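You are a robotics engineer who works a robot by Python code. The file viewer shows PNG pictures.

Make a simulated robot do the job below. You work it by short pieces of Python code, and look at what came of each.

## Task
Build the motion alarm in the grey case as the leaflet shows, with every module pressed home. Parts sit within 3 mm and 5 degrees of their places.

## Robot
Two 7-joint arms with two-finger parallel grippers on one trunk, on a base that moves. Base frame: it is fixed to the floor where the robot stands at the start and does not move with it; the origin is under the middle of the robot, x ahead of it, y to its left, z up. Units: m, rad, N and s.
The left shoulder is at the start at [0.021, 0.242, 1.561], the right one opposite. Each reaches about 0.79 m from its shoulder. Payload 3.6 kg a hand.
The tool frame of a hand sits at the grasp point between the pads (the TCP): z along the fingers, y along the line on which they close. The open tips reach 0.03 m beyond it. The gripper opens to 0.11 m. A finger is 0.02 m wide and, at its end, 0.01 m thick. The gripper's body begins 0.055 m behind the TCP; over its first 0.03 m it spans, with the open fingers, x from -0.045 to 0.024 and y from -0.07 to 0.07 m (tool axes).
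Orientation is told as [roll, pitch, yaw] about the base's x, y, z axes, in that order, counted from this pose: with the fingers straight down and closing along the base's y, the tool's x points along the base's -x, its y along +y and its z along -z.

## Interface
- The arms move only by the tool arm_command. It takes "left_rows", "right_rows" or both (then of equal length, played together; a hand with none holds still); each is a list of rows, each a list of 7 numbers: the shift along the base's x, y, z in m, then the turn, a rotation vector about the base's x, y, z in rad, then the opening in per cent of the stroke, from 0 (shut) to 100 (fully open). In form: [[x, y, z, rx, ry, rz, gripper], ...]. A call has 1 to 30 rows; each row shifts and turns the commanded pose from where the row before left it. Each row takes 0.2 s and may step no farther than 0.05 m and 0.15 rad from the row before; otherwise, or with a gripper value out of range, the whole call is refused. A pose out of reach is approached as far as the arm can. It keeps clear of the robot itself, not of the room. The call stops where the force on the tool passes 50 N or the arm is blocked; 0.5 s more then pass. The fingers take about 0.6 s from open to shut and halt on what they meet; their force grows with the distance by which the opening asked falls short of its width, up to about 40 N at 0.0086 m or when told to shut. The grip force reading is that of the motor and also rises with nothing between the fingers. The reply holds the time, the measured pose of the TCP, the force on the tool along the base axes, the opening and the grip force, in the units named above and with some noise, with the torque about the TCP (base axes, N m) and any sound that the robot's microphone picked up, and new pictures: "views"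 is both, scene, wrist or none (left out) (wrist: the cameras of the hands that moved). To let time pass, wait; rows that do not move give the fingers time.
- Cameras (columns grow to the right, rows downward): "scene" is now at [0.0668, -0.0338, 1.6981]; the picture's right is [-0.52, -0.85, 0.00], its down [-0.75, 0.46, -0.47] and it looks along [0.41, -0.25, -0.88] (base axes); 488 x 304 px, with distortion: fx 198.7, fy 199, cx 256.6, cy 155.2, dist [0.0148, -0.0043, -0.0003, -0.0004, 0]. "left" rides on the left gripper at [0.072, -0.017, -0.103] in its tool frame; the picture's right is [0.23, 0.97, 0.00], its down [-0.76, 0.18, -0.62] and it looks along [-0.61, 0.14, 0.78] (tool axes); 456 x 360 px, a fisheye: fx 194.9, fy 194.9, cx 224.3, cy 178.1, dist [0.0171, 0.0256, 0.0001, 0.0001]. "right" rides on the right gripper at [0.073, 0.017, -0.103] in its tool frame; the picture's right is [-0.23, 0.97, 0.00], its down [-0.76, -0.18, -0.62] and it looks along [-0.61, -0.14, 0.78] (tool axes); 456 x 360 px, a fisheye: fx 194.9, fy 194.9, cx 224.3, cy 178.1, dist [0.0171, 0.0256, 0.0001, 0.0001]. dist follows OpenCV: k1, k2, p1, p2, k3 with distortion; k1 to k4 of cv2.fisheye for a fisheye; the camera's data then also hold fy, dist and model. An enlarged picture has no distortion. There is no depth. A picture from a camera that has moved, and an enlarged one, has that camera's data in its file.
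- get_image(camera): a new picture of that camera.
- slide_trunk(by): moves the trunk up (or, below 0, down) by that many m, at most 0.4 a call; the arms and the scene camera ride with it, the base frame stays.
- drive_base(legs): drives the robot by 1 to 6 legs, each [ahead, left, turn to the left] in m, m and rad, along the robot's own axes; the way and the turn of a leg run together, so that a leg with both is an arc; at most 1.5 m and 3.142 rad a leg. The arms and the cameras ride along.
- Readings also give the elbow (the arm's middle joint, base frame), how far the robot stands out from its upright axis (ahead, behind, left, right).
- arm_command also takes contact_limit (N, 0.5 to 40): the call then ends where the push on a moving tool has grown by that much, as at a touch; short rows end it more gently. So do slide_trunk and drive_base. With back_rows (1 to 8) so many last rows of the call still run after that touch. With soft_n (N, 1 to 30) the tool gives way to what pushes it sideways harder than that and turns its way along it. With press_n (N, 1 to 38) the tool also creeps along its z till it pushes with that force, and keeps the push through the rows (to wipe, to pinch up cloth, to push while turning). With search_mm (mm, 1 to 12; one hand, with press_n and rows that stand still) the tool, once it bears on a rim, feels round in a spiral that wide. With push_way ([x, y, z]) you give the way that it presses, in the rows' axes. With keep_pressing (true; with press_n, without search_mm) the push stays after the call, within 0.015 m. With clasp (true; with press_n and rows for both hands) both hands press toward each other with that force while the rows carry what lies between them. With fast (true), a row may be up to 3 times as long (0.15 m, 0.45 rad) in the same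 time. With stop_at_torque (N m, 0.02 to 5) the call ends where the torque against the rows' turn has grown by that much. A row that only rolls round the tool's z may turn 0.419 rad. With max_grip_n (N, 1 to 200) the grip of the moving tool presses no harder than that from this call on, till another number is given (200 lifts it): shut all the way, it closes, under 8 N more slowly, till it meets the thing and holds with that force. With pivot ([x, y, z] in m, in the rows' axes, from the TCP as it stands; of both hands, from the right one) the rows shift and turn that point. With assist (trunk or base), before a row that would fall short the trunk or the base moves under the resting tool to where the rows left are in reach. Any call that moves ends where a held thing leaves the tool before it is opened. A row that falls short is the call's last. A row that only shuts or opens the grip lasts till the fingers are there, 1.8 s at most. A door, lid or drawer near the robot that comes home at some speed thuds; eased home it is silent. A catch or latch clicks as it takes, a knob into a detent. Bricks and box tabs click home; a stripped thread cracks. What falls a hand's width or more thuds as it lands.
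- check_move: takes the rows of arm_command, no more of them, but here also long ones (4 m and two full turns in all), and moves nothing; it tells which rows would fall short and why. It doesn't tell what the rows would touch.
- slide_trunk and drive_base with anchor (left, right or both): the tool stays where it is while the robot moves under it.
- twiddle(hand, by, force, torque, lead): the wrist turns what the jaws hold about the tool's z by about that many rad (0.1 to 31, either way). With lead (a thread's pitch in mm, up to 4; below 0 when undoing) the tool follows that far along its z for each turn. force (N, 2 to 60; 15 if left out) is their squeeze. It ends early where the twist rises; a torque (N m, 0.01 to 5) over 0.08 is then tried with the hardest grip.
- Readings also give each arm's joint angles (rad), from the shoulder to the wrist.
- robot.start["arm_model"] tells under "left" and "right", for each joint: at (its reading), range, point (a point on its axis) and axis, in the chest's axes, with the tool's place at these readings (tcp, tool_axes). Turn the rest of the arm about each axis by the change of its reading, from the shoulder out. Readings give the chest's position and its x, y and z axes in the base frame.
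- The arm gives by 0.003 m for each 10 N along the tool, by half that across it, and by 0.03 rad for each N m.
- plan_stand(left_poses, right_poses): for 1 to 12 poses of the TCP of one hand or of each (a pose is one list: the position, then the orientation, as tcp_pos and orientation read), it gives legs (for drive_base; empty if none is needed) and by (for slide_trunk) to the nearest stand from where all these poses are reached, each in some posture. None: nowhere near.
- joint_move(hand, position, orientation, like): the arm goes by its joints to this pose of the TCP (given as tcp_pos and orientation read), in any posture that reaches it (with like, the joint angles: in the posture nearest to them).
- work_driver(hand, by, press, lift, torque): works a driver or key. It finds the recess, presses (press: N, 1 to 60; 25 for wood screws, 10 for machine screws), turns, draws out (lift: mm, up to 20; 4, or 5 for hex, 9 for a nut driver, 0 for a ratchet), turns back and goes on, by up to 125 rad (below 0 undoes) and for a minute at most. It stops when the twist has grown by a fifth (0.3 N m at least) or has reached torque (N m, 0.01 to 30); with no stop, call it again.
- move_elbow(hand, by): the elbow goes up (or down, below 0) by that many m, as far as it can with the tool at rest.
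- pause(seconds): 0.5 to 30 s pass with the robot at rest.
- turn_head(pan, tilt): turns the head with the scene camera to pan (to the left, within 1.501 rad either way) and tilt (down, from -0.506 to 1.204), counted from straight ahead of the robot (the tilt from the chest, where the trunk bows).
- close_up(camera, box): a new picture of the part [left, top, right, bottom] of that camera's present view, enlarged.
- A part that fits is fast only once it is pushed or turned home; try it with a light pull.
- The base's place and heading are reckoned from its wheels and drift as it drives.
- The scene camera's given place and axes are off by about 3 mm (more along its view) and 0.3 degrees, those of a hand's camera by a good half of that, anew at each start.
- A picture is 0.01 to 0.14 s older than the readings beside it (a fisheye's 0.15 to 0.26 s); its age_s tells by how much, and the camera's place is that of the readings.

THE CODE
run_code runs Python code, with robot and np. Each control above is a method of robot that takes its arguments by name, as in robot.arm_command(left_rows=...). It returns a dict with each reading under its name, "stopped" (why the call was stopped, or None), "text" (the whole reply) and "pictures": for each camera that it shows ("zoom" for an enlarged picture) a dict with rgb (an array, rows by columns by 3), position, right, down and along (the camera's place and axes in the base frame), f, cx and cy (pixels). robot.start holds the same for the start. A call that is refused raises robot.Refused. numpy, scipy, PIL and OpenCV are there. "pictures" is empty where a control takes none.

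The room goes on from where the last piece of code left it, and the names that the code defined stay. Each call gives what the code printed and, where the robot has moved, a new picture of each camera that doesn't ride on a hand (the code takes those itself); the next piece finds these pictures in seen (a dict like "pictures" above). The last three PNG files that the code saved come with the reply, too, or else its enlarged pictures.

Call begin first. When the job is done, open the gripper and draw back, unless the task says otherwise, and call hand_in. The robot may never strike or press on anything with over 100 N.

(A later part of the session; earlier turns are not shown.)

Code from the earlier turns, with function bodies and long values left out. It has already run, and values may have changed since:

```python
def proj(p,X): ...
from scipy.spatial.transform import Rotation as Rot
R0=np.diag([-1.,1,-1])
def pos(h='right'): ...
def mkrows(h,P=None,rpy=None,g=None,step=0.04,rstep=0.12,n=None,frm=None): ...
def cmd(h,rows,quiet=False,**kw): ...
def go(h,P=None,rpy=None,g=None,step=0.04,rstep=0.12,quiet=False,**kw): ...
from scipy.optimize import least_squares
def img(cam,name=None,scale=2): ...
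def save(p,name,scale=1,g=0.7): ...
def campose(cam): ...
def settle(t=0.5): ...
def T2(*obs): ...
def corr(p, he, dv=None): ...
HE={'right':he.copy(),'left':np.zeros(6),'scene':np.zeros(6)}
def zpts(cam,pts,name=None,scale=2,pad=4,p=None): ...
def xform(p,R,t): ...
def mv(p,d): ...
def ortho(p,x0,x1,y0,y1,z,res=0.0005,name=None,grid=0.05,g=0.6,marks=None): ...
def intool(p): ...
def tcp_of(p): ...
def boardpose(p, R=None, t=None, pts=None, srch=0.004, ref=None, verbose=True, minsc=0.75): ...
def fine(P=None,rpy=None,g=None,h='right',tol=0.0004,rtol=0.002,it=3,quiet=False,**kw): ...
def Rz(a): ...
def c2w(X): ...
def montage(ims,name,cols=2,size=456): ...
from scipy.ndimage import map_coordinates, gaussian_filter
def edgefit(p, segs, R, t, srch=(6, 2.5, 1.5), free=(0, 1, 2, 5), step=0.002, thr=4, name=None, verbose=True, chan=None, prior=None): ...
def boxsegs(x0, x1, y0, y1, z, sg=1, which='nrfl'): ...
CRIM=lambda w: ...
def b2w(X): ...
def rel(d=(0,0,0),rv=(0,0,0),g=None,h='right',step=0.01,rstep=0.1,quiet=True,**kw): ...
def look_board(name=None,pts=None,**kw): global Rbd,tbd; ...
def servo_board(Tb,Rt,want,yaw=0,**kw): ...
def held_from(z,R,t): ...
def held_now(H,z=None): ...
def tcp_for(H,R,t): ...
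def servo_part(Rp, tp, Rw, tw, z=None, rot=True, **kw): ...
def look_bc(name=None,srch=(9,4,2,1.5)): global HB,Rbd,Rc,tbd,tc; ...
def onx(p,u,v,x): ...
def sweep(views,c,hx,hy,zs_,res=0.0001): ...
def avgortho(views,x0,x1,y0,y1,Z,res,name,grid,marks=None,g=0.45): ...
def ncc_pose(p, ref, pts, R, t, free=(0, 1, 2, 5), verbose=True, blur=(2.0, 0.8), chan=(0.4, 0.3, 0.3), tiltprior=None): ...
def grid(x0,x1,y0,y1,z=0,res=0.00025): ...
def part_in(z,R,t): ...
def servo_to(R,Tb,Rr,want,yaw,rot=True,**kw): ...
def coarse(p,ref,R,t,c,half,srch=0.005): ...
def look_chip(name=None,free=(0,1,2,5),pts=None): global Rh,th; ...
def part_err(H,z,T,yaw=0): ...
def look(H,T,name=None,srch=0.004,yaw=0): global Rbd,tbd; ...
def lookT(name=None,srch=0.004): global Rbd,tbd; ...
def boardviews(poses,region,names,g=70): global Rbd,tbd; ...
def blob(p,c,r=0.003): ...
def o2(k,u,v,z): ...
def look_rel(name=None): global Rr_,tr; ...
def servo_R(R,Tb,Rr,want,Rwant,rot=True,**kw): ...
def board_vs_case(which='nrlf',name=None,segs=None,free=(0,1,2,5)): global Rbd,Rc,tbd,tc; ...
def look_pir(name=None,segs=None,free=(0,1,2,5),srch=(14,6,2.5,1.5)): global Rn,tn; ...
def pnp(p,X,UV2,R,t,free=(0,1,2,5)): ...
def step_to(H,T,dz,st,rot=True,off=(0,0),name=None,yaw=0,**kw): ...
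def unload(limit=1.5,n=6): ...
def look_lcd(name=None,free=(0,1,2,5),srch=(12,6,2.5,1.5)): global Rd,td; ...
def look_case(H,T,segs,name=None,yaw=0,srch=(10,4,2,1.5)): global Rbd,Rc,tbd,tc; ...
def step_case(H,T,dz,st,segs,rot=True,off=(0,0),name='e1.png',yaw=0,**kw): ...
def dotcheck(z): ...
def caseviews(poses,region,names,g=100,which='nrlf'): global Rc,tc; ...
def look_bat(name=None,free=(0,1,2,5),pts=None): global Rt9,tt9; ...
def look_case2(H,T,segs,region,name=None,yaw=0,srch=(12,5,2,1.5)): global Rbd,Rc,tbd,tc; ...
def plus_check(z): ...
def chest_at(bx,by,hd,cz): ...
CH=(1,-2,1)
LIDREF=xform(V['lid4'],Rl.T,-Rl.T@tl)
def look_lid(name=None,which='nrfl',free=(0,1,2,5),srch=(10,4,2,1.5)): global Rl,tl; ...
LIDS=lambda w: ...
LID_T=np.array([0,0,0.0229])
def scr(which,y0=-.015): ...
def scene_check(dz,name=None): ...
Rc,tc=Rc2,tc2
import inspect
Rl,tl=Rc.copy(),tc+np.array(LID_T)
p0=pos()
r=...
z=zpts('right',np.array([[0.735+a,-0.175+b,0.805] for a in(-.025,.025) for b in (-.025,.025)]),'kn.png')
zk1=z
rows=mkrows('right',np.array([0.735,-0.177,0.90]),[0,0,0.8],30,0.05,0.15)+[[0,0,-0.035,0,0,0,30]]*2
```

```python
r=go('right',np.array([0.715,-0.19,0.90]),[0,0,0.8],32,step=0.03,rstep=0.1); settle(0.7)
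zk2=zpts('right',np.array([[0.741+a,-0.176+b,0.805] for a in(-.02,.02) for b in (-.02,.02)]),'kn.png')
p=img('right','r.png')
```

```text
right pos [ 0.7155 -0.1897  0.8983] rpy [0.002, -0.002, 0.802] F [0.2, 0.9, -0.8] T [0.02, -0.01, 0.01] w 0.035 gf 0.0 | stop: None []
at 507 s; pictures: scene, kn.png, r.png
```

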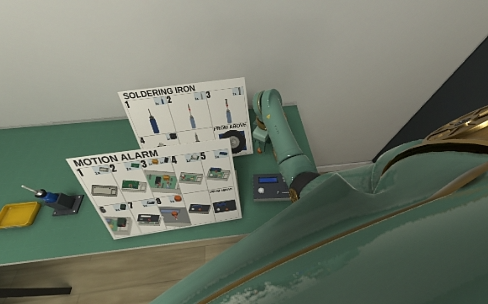

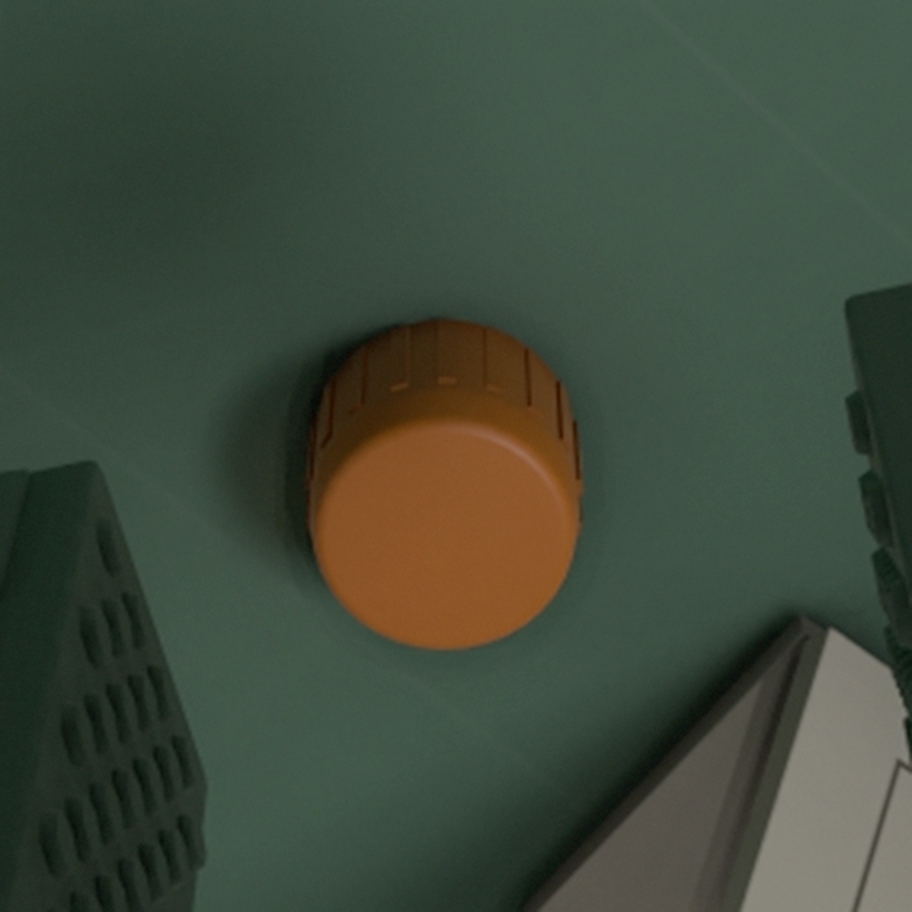

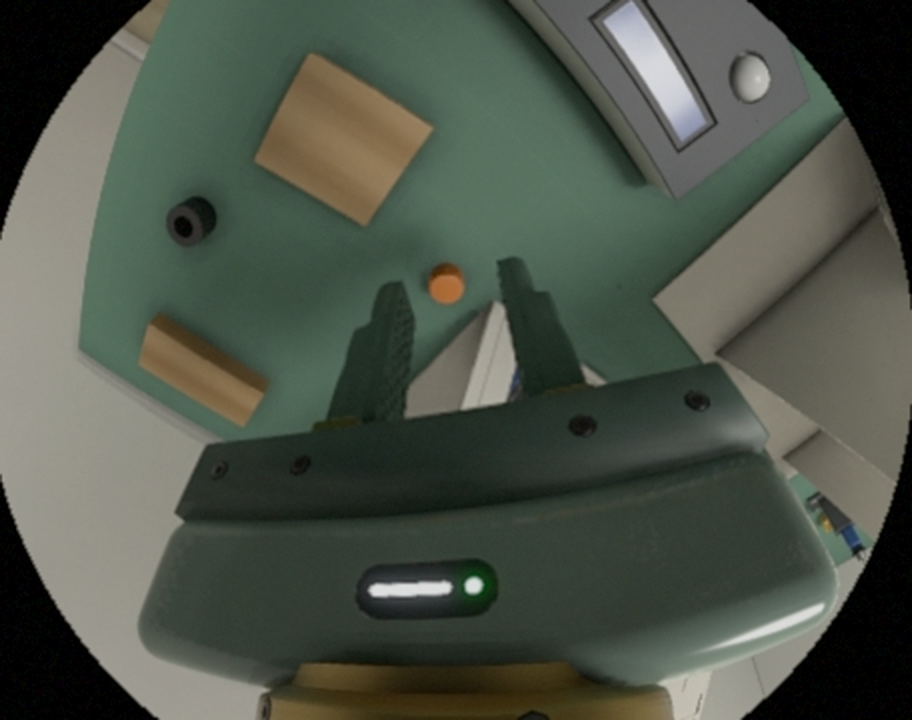

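```python
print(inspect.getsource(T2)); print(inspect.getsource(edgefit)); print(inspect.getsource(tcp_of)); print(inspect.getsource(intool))
print(T2([(zk1,408,545),(zk2,446,535)]) if True else '')
```

```text
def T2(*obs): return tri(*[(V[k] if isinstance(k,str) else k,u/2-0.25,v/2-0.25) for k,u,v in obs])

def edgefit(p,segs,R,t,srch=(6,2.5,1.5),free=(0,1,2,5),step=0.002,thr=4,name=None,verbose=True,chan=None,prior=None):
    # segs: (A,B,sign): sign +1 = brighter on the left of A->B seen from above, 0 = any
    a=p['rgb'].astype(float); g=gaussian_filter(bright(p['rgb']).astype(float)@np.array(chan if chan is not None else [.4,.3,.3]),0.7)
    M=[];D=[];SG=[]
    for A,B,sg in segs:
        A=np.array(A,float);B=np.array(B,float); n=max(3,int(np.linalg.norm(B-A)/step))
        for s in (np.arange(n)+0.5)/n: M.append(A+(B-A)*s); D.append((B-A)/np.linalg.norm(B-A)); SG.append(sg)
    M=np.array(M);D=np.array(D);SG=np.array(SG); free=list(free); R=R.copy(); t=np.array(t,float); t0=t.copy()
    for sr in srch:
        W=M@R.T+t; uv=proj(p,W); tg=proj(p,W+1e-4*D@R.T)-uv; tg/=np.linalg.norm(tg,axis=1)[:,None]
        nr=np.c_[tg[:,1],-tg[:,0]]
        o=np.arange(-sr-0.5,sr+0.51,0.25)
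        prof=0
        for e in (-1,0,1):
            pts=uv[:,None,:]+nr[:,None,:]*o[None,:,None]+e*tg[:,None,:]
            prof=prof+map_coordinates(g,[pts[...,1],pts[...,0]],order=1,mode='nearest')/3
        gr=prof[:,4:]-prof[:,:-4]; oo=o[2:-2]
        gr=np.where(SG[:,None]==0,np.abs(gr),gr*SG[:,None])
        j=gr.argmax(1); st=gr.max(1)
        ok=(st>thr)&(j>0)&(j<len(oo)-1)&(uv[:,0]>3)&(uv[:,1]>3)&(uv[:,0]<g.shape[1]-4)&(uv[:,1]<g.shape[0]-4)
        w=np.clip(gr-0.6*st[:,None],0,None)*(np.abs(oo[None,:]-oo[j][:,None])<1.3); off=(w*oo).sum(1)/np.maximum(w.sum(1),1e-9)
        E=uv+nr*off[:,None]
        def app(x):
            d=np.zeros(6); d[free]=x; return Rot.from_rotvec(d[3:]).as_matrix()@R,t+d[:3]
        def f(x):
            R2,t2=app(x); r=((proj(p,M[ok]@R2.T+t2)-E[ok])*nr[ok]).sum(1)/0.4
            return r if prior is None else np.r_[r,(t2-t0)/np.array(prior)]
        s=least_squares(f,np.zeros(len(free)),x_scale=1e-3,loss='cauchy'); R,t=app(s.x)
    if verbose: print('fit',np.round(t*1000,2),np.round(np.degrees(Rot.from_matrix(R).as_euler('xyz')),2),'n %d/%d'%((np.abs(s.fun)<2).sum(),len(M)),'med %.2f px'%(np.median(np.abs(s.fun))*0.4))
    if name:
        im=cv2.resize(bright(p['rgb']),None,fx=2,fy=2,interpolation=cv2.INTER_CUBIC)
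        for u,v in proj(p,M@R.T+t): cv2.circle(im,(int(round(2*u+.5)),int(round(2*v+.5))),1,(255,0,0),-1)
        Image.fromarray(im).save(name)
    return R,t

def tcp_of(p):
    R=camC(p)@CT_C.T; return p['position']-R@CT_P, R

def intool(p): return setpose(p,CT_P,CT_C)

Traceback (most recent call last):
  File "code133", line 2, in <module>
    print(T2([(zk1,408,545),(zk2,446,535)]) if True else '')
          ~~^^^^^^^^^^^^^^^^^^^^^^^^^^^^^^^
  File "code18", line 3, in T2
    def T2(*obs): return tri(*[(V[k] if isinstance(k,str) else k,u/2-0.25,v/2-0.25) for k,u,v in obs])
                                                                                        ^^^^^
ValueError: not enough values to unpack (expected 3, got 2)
at 507 s; pictures: none, as the robot has not moved
```

```python
print(T2((zk1,408,545),(zk2,446,535)))
from scipy import ndimage as ndi
def omask(p,thr=12):
    a=p['rgb'].astype(float); c=gaussian_filter(a[...,0]-a[...,1],0.7); m=c>thr
    l,n=ndi.label(m); k=np.argmax(ndi.sum(m,l,range(1,n+1)))+1; m=ndi.binary_fill_holes(l==k)
    v,u=np.nonzero(m); return np.c_[u,v].astype(float)
TH=np.radians(np.arange(0,360,10)); DIRS=np.c_[np.cos(TH),np.sin(TH)]
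def kmodel(rb,rt,h):
    a=np.radians(np.arange(0,360,5)); c=np.c_[np.cos(a),np.sin(a)]
    return np.r_[np.c_[rb*c,0*a],np.c_[rt*c,0*a+h]]
sup=lambda uv:(uv@DIRS.T).max(0)
for zz in (zk1,zk2):
    s0=sup(omask(zz,3))+0.3
    f=lambda x: sup(proj(zz,kmodel(*x[2:])+[x[0],x[1],0.797]))-s0
    s=least_squares(f,[0.741,-0.176,0.01,0.009,0.012],x_scale=1e-3); print(np.round(s.x*1000,2),np.abs(s.fun).max())
```

```text
(array([ 0.7407, -0.1767,  0.8118]), [0.6, 0.6])
[ 741.48 -175.78    9.75    9.31   14.31] 2.026286271069125
[ 741.51 -177.     10.03    9.43   13.03] 1.855447021840746
at 507 s; pictures: none, as the robot has not moved
```

```python
KM=kmodel(0.0099,0.0094,0.0135)
def look_knob(c,name=None,free=(0,1,2)):
    z=zpts('right',np.array([[c[0]+a,c[1]+b,c[2]+0.007] for a in(-.02,.02) for b in (-.02,.02)]),name)
    s0=sup(omask(z,3))+0.3
    def app(x):
        q=np.array(c,float); q[list(free)]=x; return q
    s=least_squares(lambda x: sup(proj(z,KM+app(x)))-s0,np.array(c,float)[list(free)],x_scale=1e-3,loss='soft_l1')
    q=app(s.x); T,R=tcp_of(z); print('knob base',np.round(q*1000,2),'res %.1f'%np.abs(s.fun).max(),'in tool',np.round((q-T)@R*1000,2),'d world',np.round((q-T)*1000,2))
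    return z,q,T,R
r=go('right',np.array([0.7415,-0.177,0.862]),[0,0,0.8],30,step=0.012,contact_limit=6); settle(0.5)
z,q,T,R=look_knob([0.7415,-0.1767,0.797],'kn.png')
z,q,T,R=look_knob([0.7415,-0.1767,0.797],None,free=(0,1))
p=img('right','r.png')
```

```text
right pos [ 0.7403 -0.1777  0.8634] rpy [0.004, 0.001, 0.799] F [0.2, -0.2, -0.1] T [-0.01, 0.0, -0.02] w 0.0324 gf 0.3 | stop: None []
knob base [ 742.81 -173.69  796.7 ] res 1.7 in tool [-2.45  0.15 66.61] d world [  1.38   2.08 -66.61]
knob base [ 742.7  -173.78  797.  ] res 1.5 in tool [-2.31  0.17 66.31] d world [  1.26   2.   -66.31]
at 509 s; pictures: scene, kn.png, r.png
```

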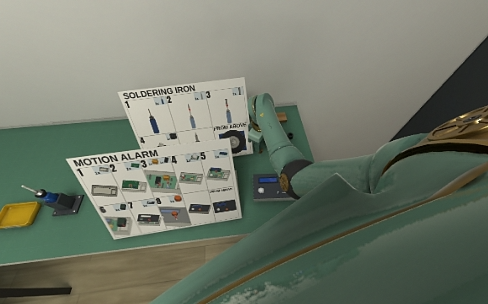

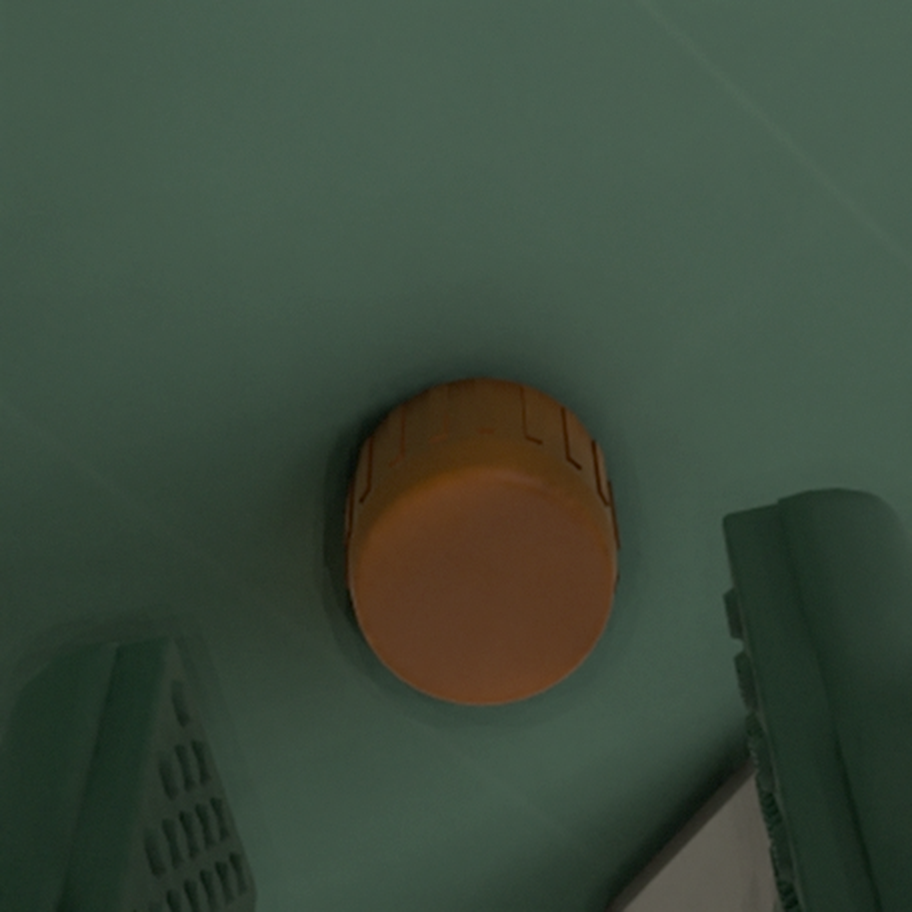

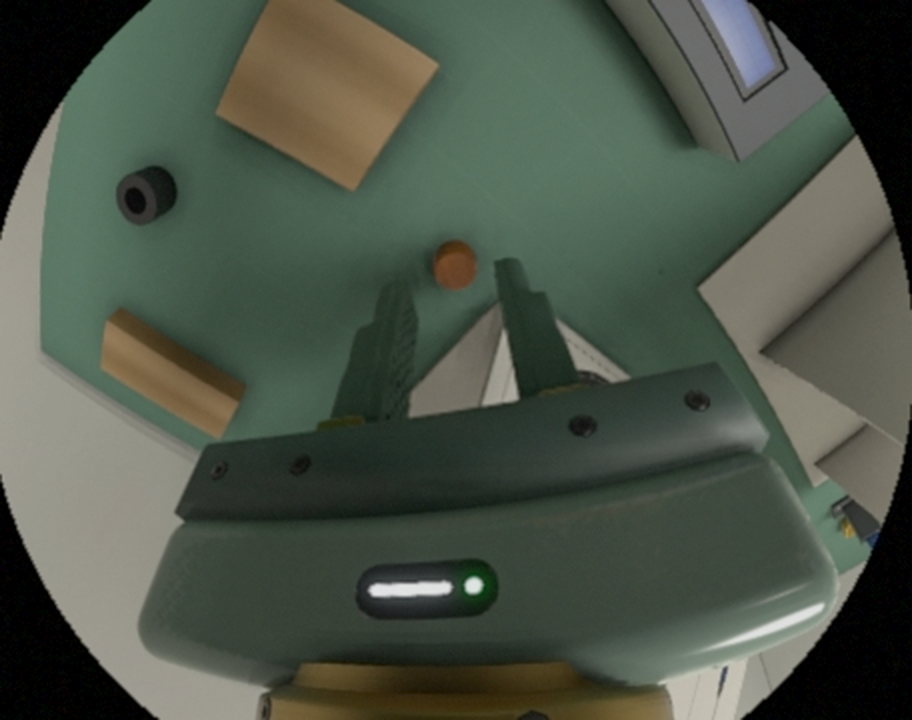

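```python
r=rel([0.0013,0.002,-0.018],g=27,step=0.005,contact_limit=5,quiet=False); settle(0.5)
z,q,T,R=look_knob([0.7425,-0.174,0.797],None,free=(0,1))
d=q-T+[0,0,0.0367]
r=rel(d,step=0.004,contact_limit=5,quiet=False); settle(0.5)
z,q,T,R=look_knob([0.7425,-0.174,0.797],'kn.png',free=(0,1))
```

```text
right pos [ 0.7427 -0.1763  0.8445] rpy [0.004, 0.001, 0.797] F [0.0, -0.5, 0.1] T [0.05, 0.03, -0.02] w 0.0293 gf 0.0 | stop: None []
knob base [ 742.48 -176.53  797.  ] res 2.6 in tool [ 0.17  0.37 48.08] d world [ -0.56   0.17 -48.08]
right pos [ 0.7415 -0.1756  0.8336] rpy [0.004, 0.002, 0.799] F [0.0, 0.0, 0.1] T [0.01, 0.01, -0.01] w 0.0293 gf 0.1 | stop: None []
knob base [ 742.17 -176.52  797.  ] res 3.3 in tool [-0.54  0.12 36.49] d world [  0.16   0.5  -36.49]
at 513 s; pictures: scene, kn.png
```

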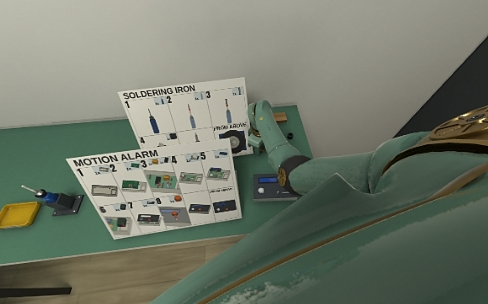

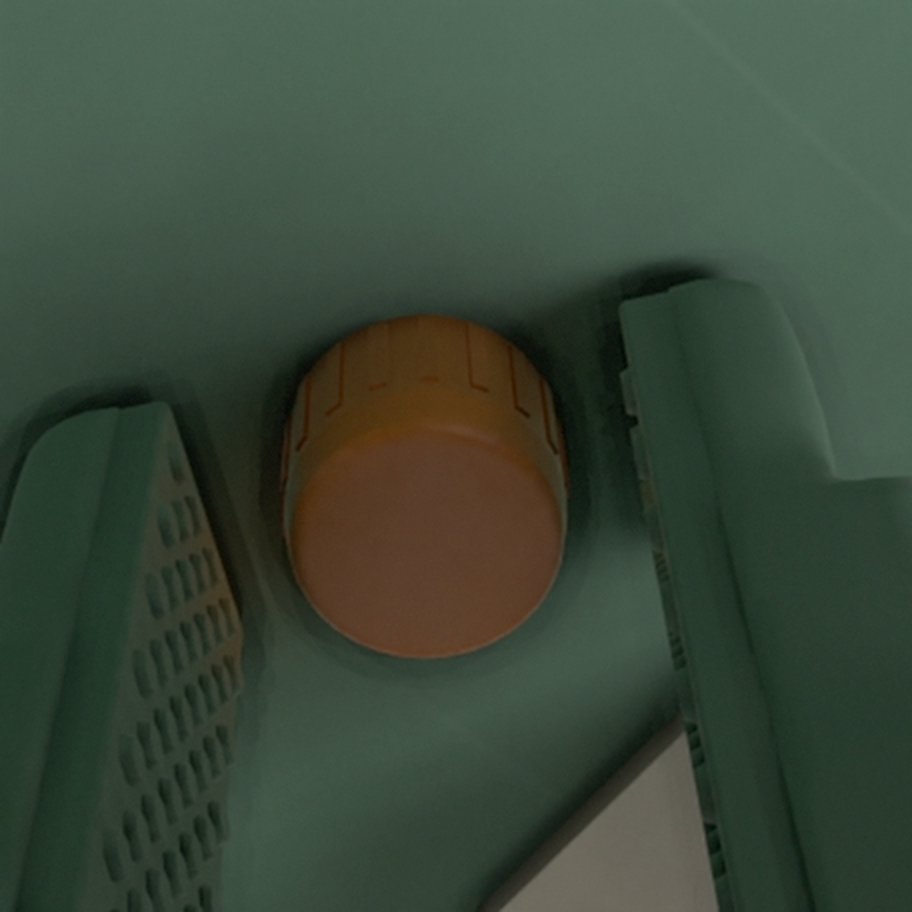

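```python
r=cmd('right',[[0,0,0,0,0,0,0]]*5,max_grip_n=20); settle(0.5)
zg,q,T,R=look_knob([0.7422,-0.1765,0.797],'kn.png',free=(0,1))
KT=(q-T)@R; KR=R.T.copy()   # knob base in tool, knob axes in tool
r=rel([-0.002,-0.002,0.02],step=0.005,contact_limit=6,quiet=False)
r=rel([-0.02,-0.005,0.05],step=0.02,quiet=False); settle(0.5)
T,R=tcp_of(corr(campose('right'),HE['right']))
z,q,T,R=look_knob(T+R@KT,'kn2.png',free=(0,1,2))
```

```text
right pos [ 0.7411 -0.176   0.8335] rpy [0.0, 0.0, 0.8] F [0.2, -0.6, -0.1] T [-0.05, -0.01, -0.02] w 0.0179 gf 19.3 | stop: None []
knob base [ 742.05 -176.97  797.  ] res 8.5 in tool [-1.5  -0.86 36.31] d world [  1.72   0.41 -36.3 ]
right pos [ 0.7411 -0.1789  0.8523] rpy [0.0, -0.002, 0.798] F [-0.2, -0.3, 0.4] T [0.0, 0.01, -0.01] w 0.0179 gf 19.8 | stop: None []
right pos [ 0.7214 -0.1826  0.9042] rpy [0.0, -0.002, 0.8] F [0.6, 0.4, -0.3] T [0.01, 0.0, 0.03] w 0.0179 gf 19.5 | stop: None []
knob base [ 702.21 -194.44  914.77] res 49.8 in tool [ 20.3    3.11 -12.51] d world [-16.42 -12.36  12.48]
at 518 s; pictures: scene, kn.png, kn2.png
```

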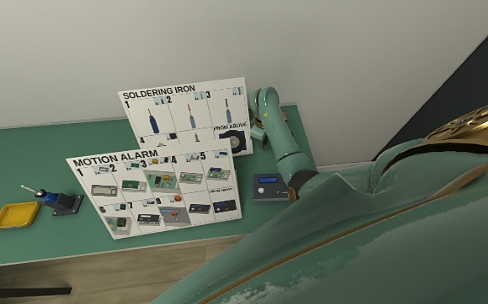

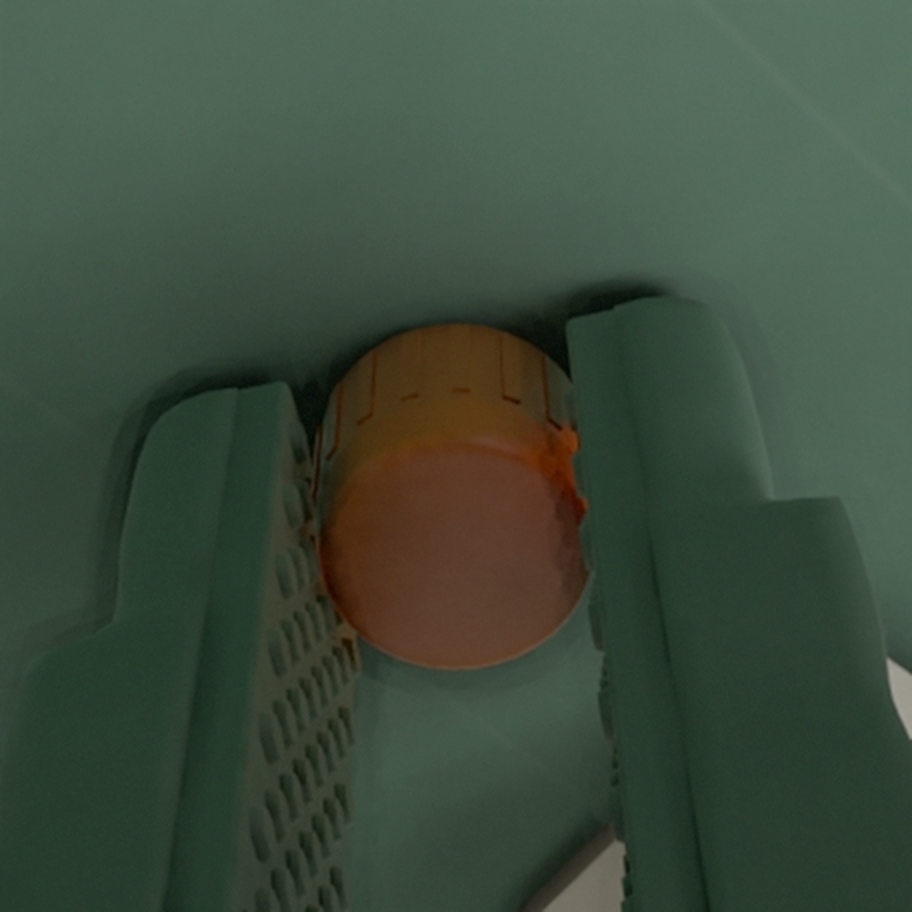

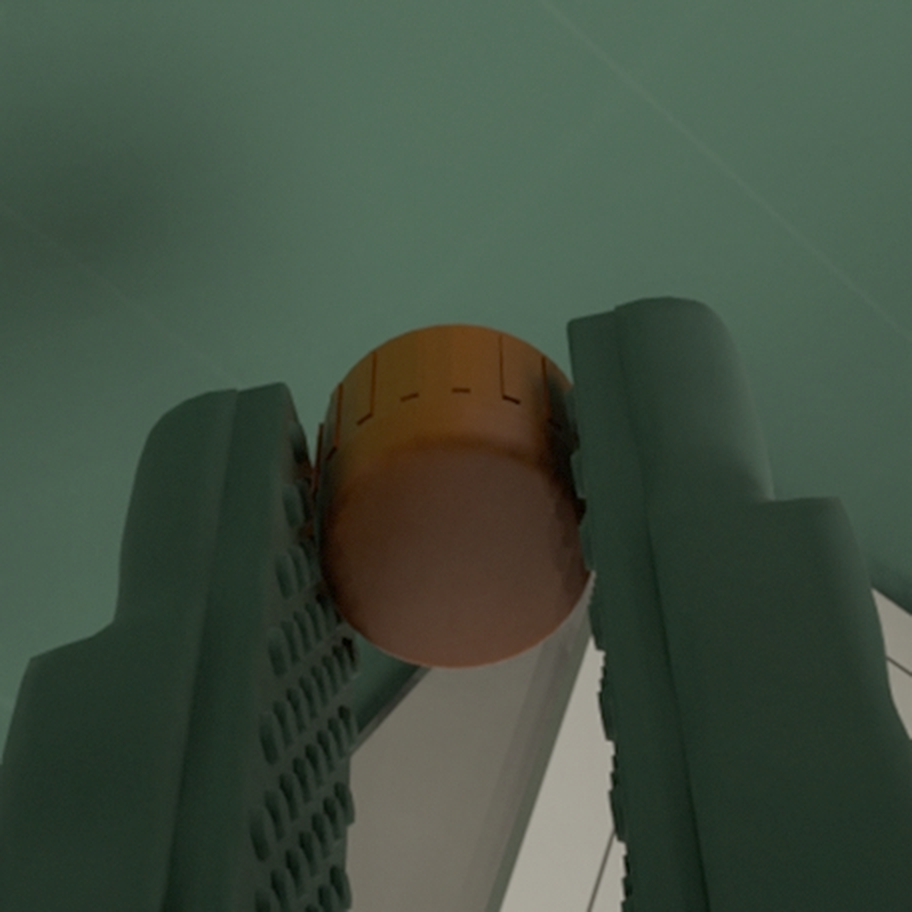

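```python
def arc(r,zz,a0,a1,n=10):
    a=np.radians(np.linspace(a0,a1,n+1)); P=np.c_[r*np.cos(a),r*np.sin(a),0*a+zz]
    return [(P[i],P[i+1],0) for i in range(n)]
# knob frame = Rz(yaw): camera lies toward -x
KS=arc(0.0099,0,180-50,180+50)+arc(0.0094,0.0135,-55,55)
def knob_tool(z,name=None):
    T,R=tcp_of(z); Rk=R@R0.T
    Rk,tk=edgefit(z,KS,Rk,T+R@np.array([-0.0005,0,0.0364]),srch=(8,4,2),free=(0,1),step=0.0006,chan=(1,-1,0),thr=1.5,name=name)
    print(np.round((tk-T)@R*1000,2)); return (tk-T)@R
knob_tool(zg,'a.png'); KT=knob_tool(z,'b.png')
SH=c2w([[-0.0293,-0.0302,0.0314]])[0]; print(SH)
r=go('right',np.array([0.62,-0.185,0.92]),[0,0,0.8],step=0.03)
r=go('right',np.array([SH[0]+0.004,SH[1]+0.004,0.905]),[0,0,0.8],step=0.02); settle(0.5)
p=img('right','r.png')
```

```text
fit [ 741.74 -176.73  796.9 ] [-0.14  0.02 45.74] n 34/60 med 0.32 px
[-1.46 -0.48 36.4 ]
fit [ 719.72 -181.35  865.89] [-0.04 -0.07 45.71] n 38/60 med 0.45 px
[-1.24 -0.24 36.4 ]
[ 0.5333 -0.1841  0.8345]
right pos [ 0.6192 -0.1842  0.9199] rpy [0.0, -0.002, 0.8] F [0.4, 0.3, -0.6] T [0.0, 0.0, 0.0] w 0.0179 gf 19.2 | stop: None []
right pos [ 0.5375 -0.1806  0.9042] rpy [0.0, -0.002, 0.798] F [1.2, 0.2, -0.2] T [0.0, -0.01, 0.03] w 0.0179 gf 20.0 | stop: None []
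at 521 s; pictures: scene, a.png, b.png, r.png
```

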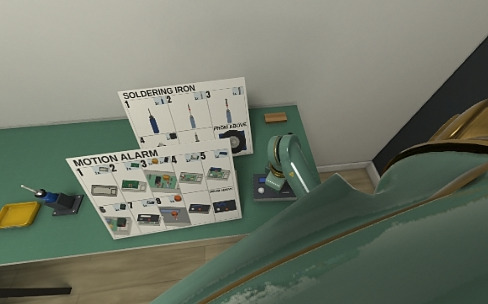

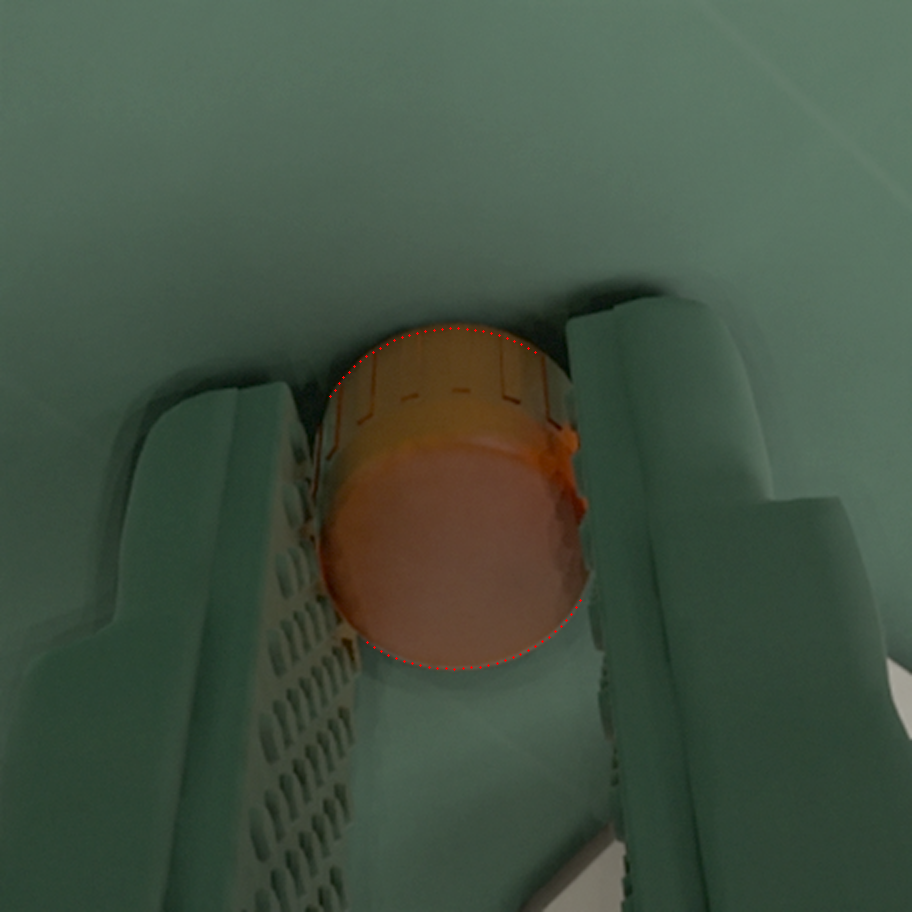

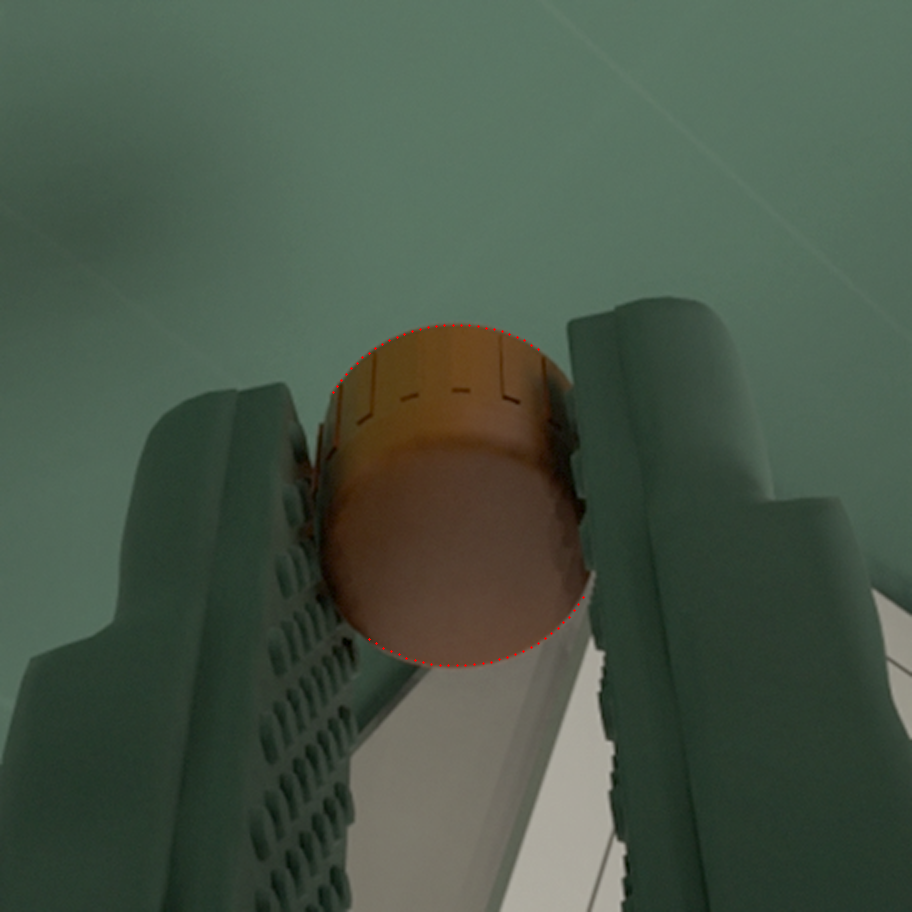

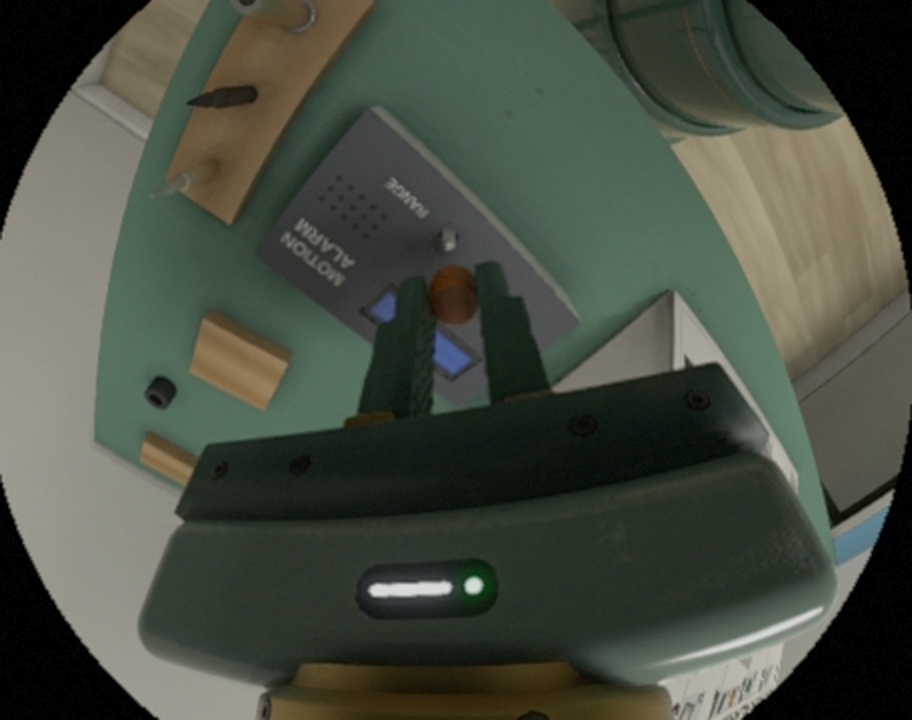

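```python
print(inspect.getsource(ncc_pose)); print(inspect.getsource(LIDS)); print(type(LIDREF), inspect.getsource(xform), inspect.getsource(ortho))
KT=np.array([-0.0013,-0.0003,0.0364])
zl=zpts('right',np.array([[a,b,0] for a in(-.054,.054) for b in (.064,-.104)])@Rl.T+tl,'l.png')
zs=zpts('right',c2w([[-.0293+a,-.0302+b,zz] for a in(-.012,.012) for b in (-.012,.012) for zz in (0.023,0.06)]),'s.png')
```

```text
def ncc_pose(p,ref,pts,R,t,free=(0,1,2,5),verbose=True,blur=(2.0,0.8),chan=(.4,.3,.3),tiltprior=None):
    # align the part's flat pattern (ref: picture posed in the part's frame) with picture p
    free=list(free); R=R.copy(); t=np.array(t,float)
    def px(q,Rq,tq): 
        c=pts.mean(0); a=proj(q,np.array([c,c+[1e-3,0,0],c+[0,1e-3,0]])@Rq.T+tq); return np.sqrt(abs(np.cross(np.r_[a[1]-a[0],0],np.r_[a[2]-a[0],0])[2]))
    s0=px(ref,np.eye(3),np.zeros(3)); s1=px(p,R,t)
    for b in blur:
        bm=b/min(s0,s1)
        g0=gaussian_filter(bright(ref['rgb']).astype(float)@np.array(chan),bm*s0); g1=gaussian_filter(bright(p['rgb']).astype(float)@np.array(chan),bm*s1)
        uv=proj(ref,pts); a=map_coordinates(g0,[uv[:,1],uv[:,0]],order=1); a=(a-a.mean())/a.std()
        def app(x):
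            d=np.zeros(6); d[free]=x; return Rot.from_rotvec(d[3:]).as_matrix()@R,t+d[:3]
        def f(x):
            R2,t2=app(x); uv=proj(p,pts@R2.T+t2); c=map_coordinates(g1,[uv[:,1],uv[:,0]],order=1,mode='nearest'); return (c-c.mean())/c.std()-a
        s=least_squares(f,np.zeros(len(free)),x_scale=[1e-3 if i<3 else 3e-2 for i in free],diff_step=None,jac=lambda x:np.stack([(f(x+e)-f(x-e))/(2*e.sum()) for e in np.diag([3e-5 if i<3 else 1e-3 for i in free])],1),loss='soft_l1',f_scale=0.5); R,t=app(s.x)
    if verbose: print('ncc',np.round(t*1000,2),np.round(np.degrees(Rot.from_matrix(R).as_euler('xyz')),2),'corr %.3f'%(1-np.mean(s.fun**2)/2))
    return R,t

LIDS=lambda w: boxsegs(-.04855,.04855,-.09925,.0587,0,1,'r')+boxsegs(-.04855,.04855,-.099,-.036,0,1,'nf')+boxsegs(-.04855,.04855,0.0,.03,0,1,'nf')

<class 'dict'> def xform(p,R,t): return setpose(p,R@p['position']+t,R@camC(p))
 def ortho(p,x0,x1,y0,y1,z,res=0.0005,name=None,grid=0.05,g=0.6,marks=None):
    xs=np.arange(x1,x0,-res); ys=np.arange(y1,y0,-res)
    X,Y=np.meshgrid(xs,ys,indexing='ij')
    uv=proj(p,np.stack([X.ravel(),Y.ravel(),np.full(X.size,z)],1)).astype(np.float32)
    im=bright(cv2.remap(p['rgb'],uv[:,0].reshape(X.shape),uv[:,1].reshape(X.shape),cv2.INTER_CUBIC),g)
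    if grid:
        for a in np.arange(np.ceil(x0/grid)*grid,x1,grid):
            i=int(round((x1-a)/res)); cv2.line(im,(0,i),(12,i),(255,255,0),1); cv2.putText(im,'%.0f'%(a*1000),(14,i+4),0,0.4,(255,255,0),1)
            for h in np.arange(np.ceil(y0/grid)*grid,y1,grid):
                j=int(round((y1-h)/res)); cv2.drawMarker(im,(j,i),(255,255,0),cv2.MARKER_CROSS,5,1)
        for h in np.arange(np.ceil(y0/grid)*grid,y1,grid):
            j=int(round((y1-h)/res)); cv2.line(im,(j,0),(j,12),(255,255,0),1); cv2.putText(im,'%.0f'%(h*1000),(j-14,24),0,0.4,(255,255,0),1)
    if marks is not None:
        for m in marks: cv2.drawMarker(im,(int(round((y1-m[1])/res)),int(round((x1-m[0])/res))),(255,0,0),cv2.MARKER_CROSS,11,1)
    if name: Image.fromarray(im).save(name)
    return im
at 521 s; pictures: l.png, s.png
```

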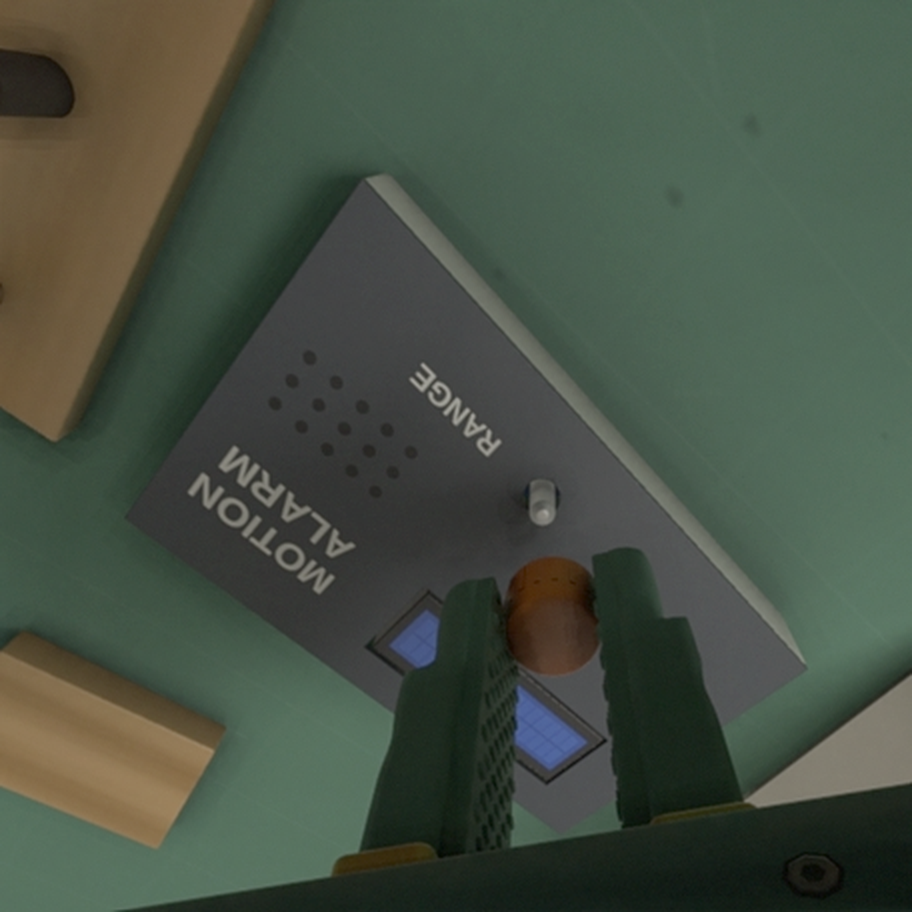

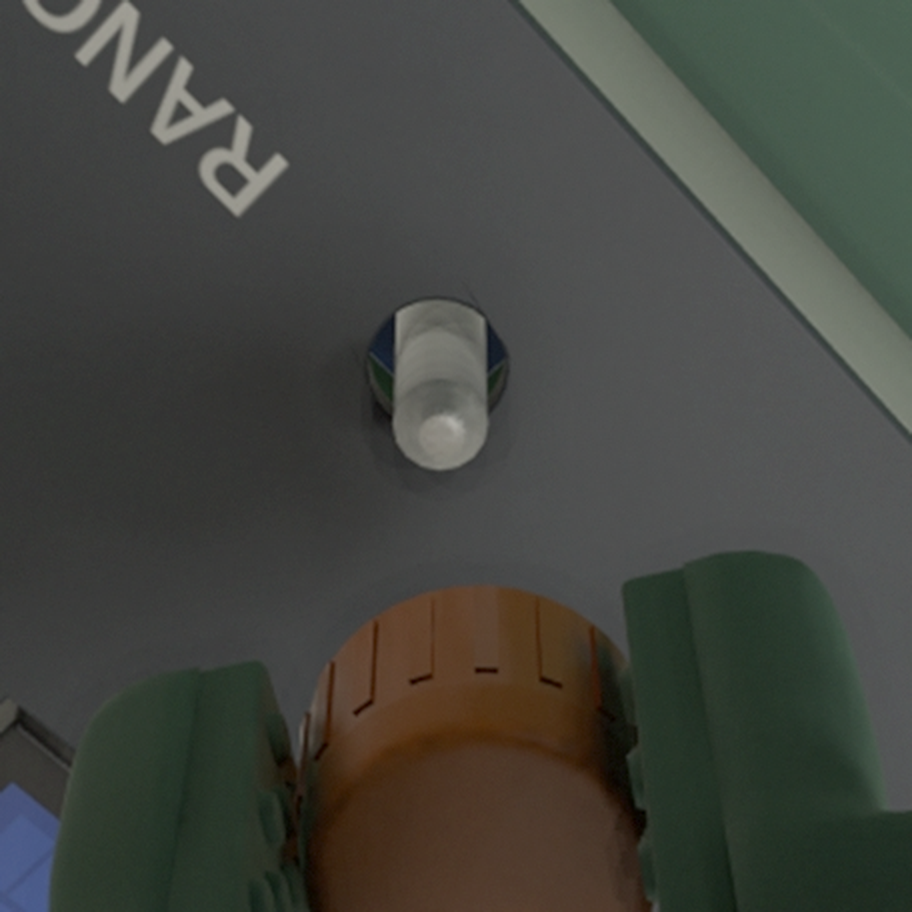

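```python
LS2=boxsegs(-.04855,.04855,-.09925,.0587,0,1,'r')+boxsegs(-.04855,.04855,-.099,-.03,0,1,'f')+boxsegs(-.045,-.02,-.099,.0587,0,1,'l')
Rl,tl=edgefit(zl,LS2,Rl,tl,srch=(10,4,2,1.5),free=(0,1,2,5),chan=CH,name='l.png',thr=3)
print(np.round((tl-tc)@Rc*1000,2))
TX=np.r_[grid(-0.036,-0.024,-0.072,-0.040,0,0.0004),grid(0.012,0.040,-0.092,-0.036,0,0.0006),grid(-0.016,0.008,-0.088,-0.044,0,0.0006)]
R2,t2=ncc_pose(zl,LIDREF,TX,Rl,tl)
for Rq,tq in ((Rl,tl),(R2,t2)):
    # carry the lid's pose into the second picture by way of the tool frame
    Ta,Ra=tcp_of(zl); Tb_,Rb_=tcp_of(zs); Rs=Rb_@Ra.T@Rq; ts=Tb_+Rb_@Ra.T@(tq-Ta)
    h=o2(zs,438,365,ts[2]); print('hole',np.round((h-ts)@Rs*1000,2),[np.round((o2(zs,442,432,ts[2]+q)-ts)@Rs*1000,2) for q in (0.008,0.009,0.010)], 'knob',np.round((Tb_+Rb_@KT-ts)@Rs*1000,2))
```

```text
fit [ 570.31 -162.4   827.6 ] [ -0.17   0.42 -13.  ] n 94/94 med 0.12 px
[ 1.99 -0.86 24.47]
ncc [ 569.98 -162.3   828.01] [ -0.17   0.42 -13.01] corr 0.968
hole [-29.74 -30.14  -0.31] [array([-29.06, -29.03,   7.7 ]), array([-29.36, -29.33,   8.7 ]), array([-29.65, -29.63,   9.69])] knob [-27.08 -23.98  40.19]
hole [-29.49 -30.28  -0.31] [array([-28.83, -29.18,   7.7 ]), array([-29.12, -29.48,   8.7 ]), array([-29.42, -29.78,   9.7 ])] knob [-26.72 -24.01  39.78]
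at 521 s; pictures: l.png
```

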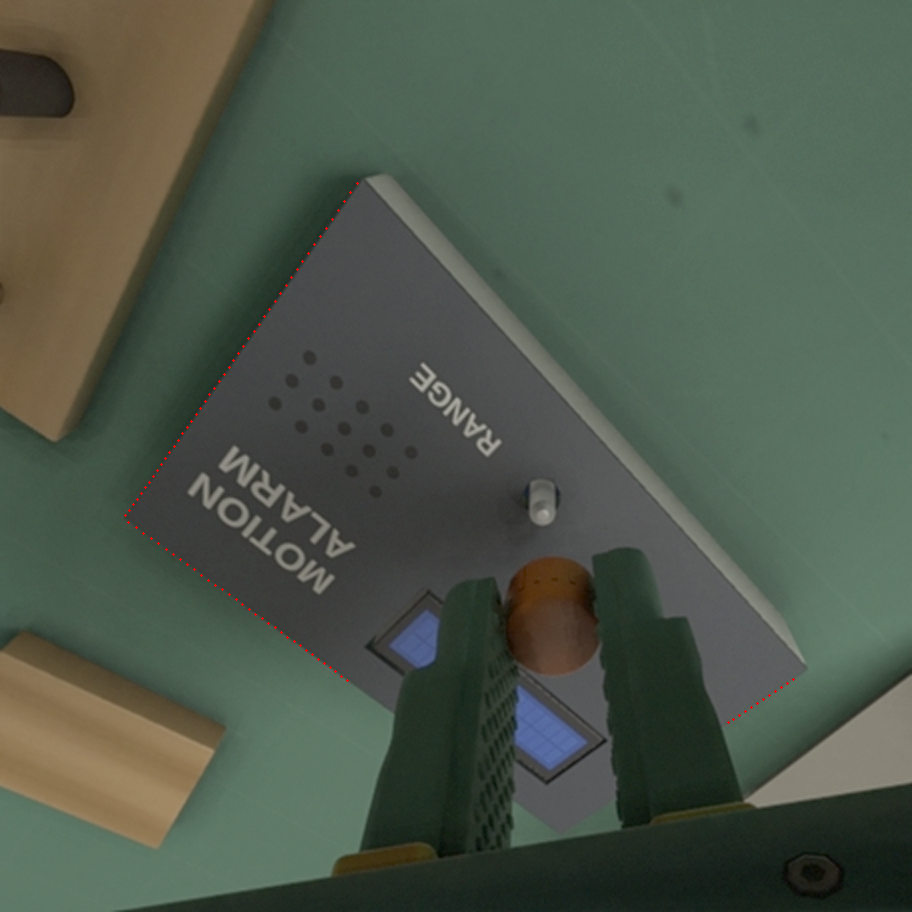

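```python
Rl=Rz(np.radians(-13.0)); SHL=np.array([-0.0296,-0.0300])
def look_k(name=None):
    global Rl,tl
    z=zpts('right',np.array([[a,b,0] for a in(-.054,.054) for b in (.064,-.104)])@Rl.T+tl)
    Rl,tl=edgefit(z,LS2,Rl,tl,srch=(10,4,2,1.5),free=(0,1,2,5),chan=CH,name=name,thr=3)
    T,R=tcp_of(z); k=(T+R@KT-tl)@Rl; k[:2]-=SHL
    R2,t2=ncc_pose(z,LIDREF,TX,Rl,tl,verbose=False); k2=(T+R@KT-t2)@R2; k2[:2]-=SHL
    print('  knob off shaft',np.round(k*1000,2),np.round(k2*1000,2)); return z,(k+k2)/2
z,k=look_k()
r=rel(Rl@(np.array([0,0,0.024])-k),step=0.005,contact_limit=6); settle(0.5)
z,k=look_k()
zs=zpts('right',np.array([[SHL[0]+a,SHL[1]+b,zz] for a in(-.014,.014) for b in (-.014,.014) for zz in (0,0.03)])@Rl.T+tl,'s.png')
r=rel(Rl@(np.array([0,0,0.015])-k),step=0.003,contact_limit=6); settle(0.5)
z,k=look_k('l.png')
```

```text
fit [ 569.95 -162.32  827.71] [  0.     0.   -12.92] n 94/94 med 0.13 px
  knob off shaft [ 3.15  6.18 40.35] [ 3.01  6.02 40.19]
fit [ 568.98 -160.99  827.41] [  0.     0.   -12.93] n 94/94 med 0.12 px
  knob off shaft [-1.84 -0.91 23.78] [-2.03 -1.   23.72]
fit [ 568.96 -162.26  826.4 ] [  0.     0.   -12.96] n 94/94 med 0.13 px
  knob off shaft [ 0.83 -0.91 14.37] [ 0.92 -0.96 14.08]
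at 525 s; pictures: scene, s.png, l.png
```

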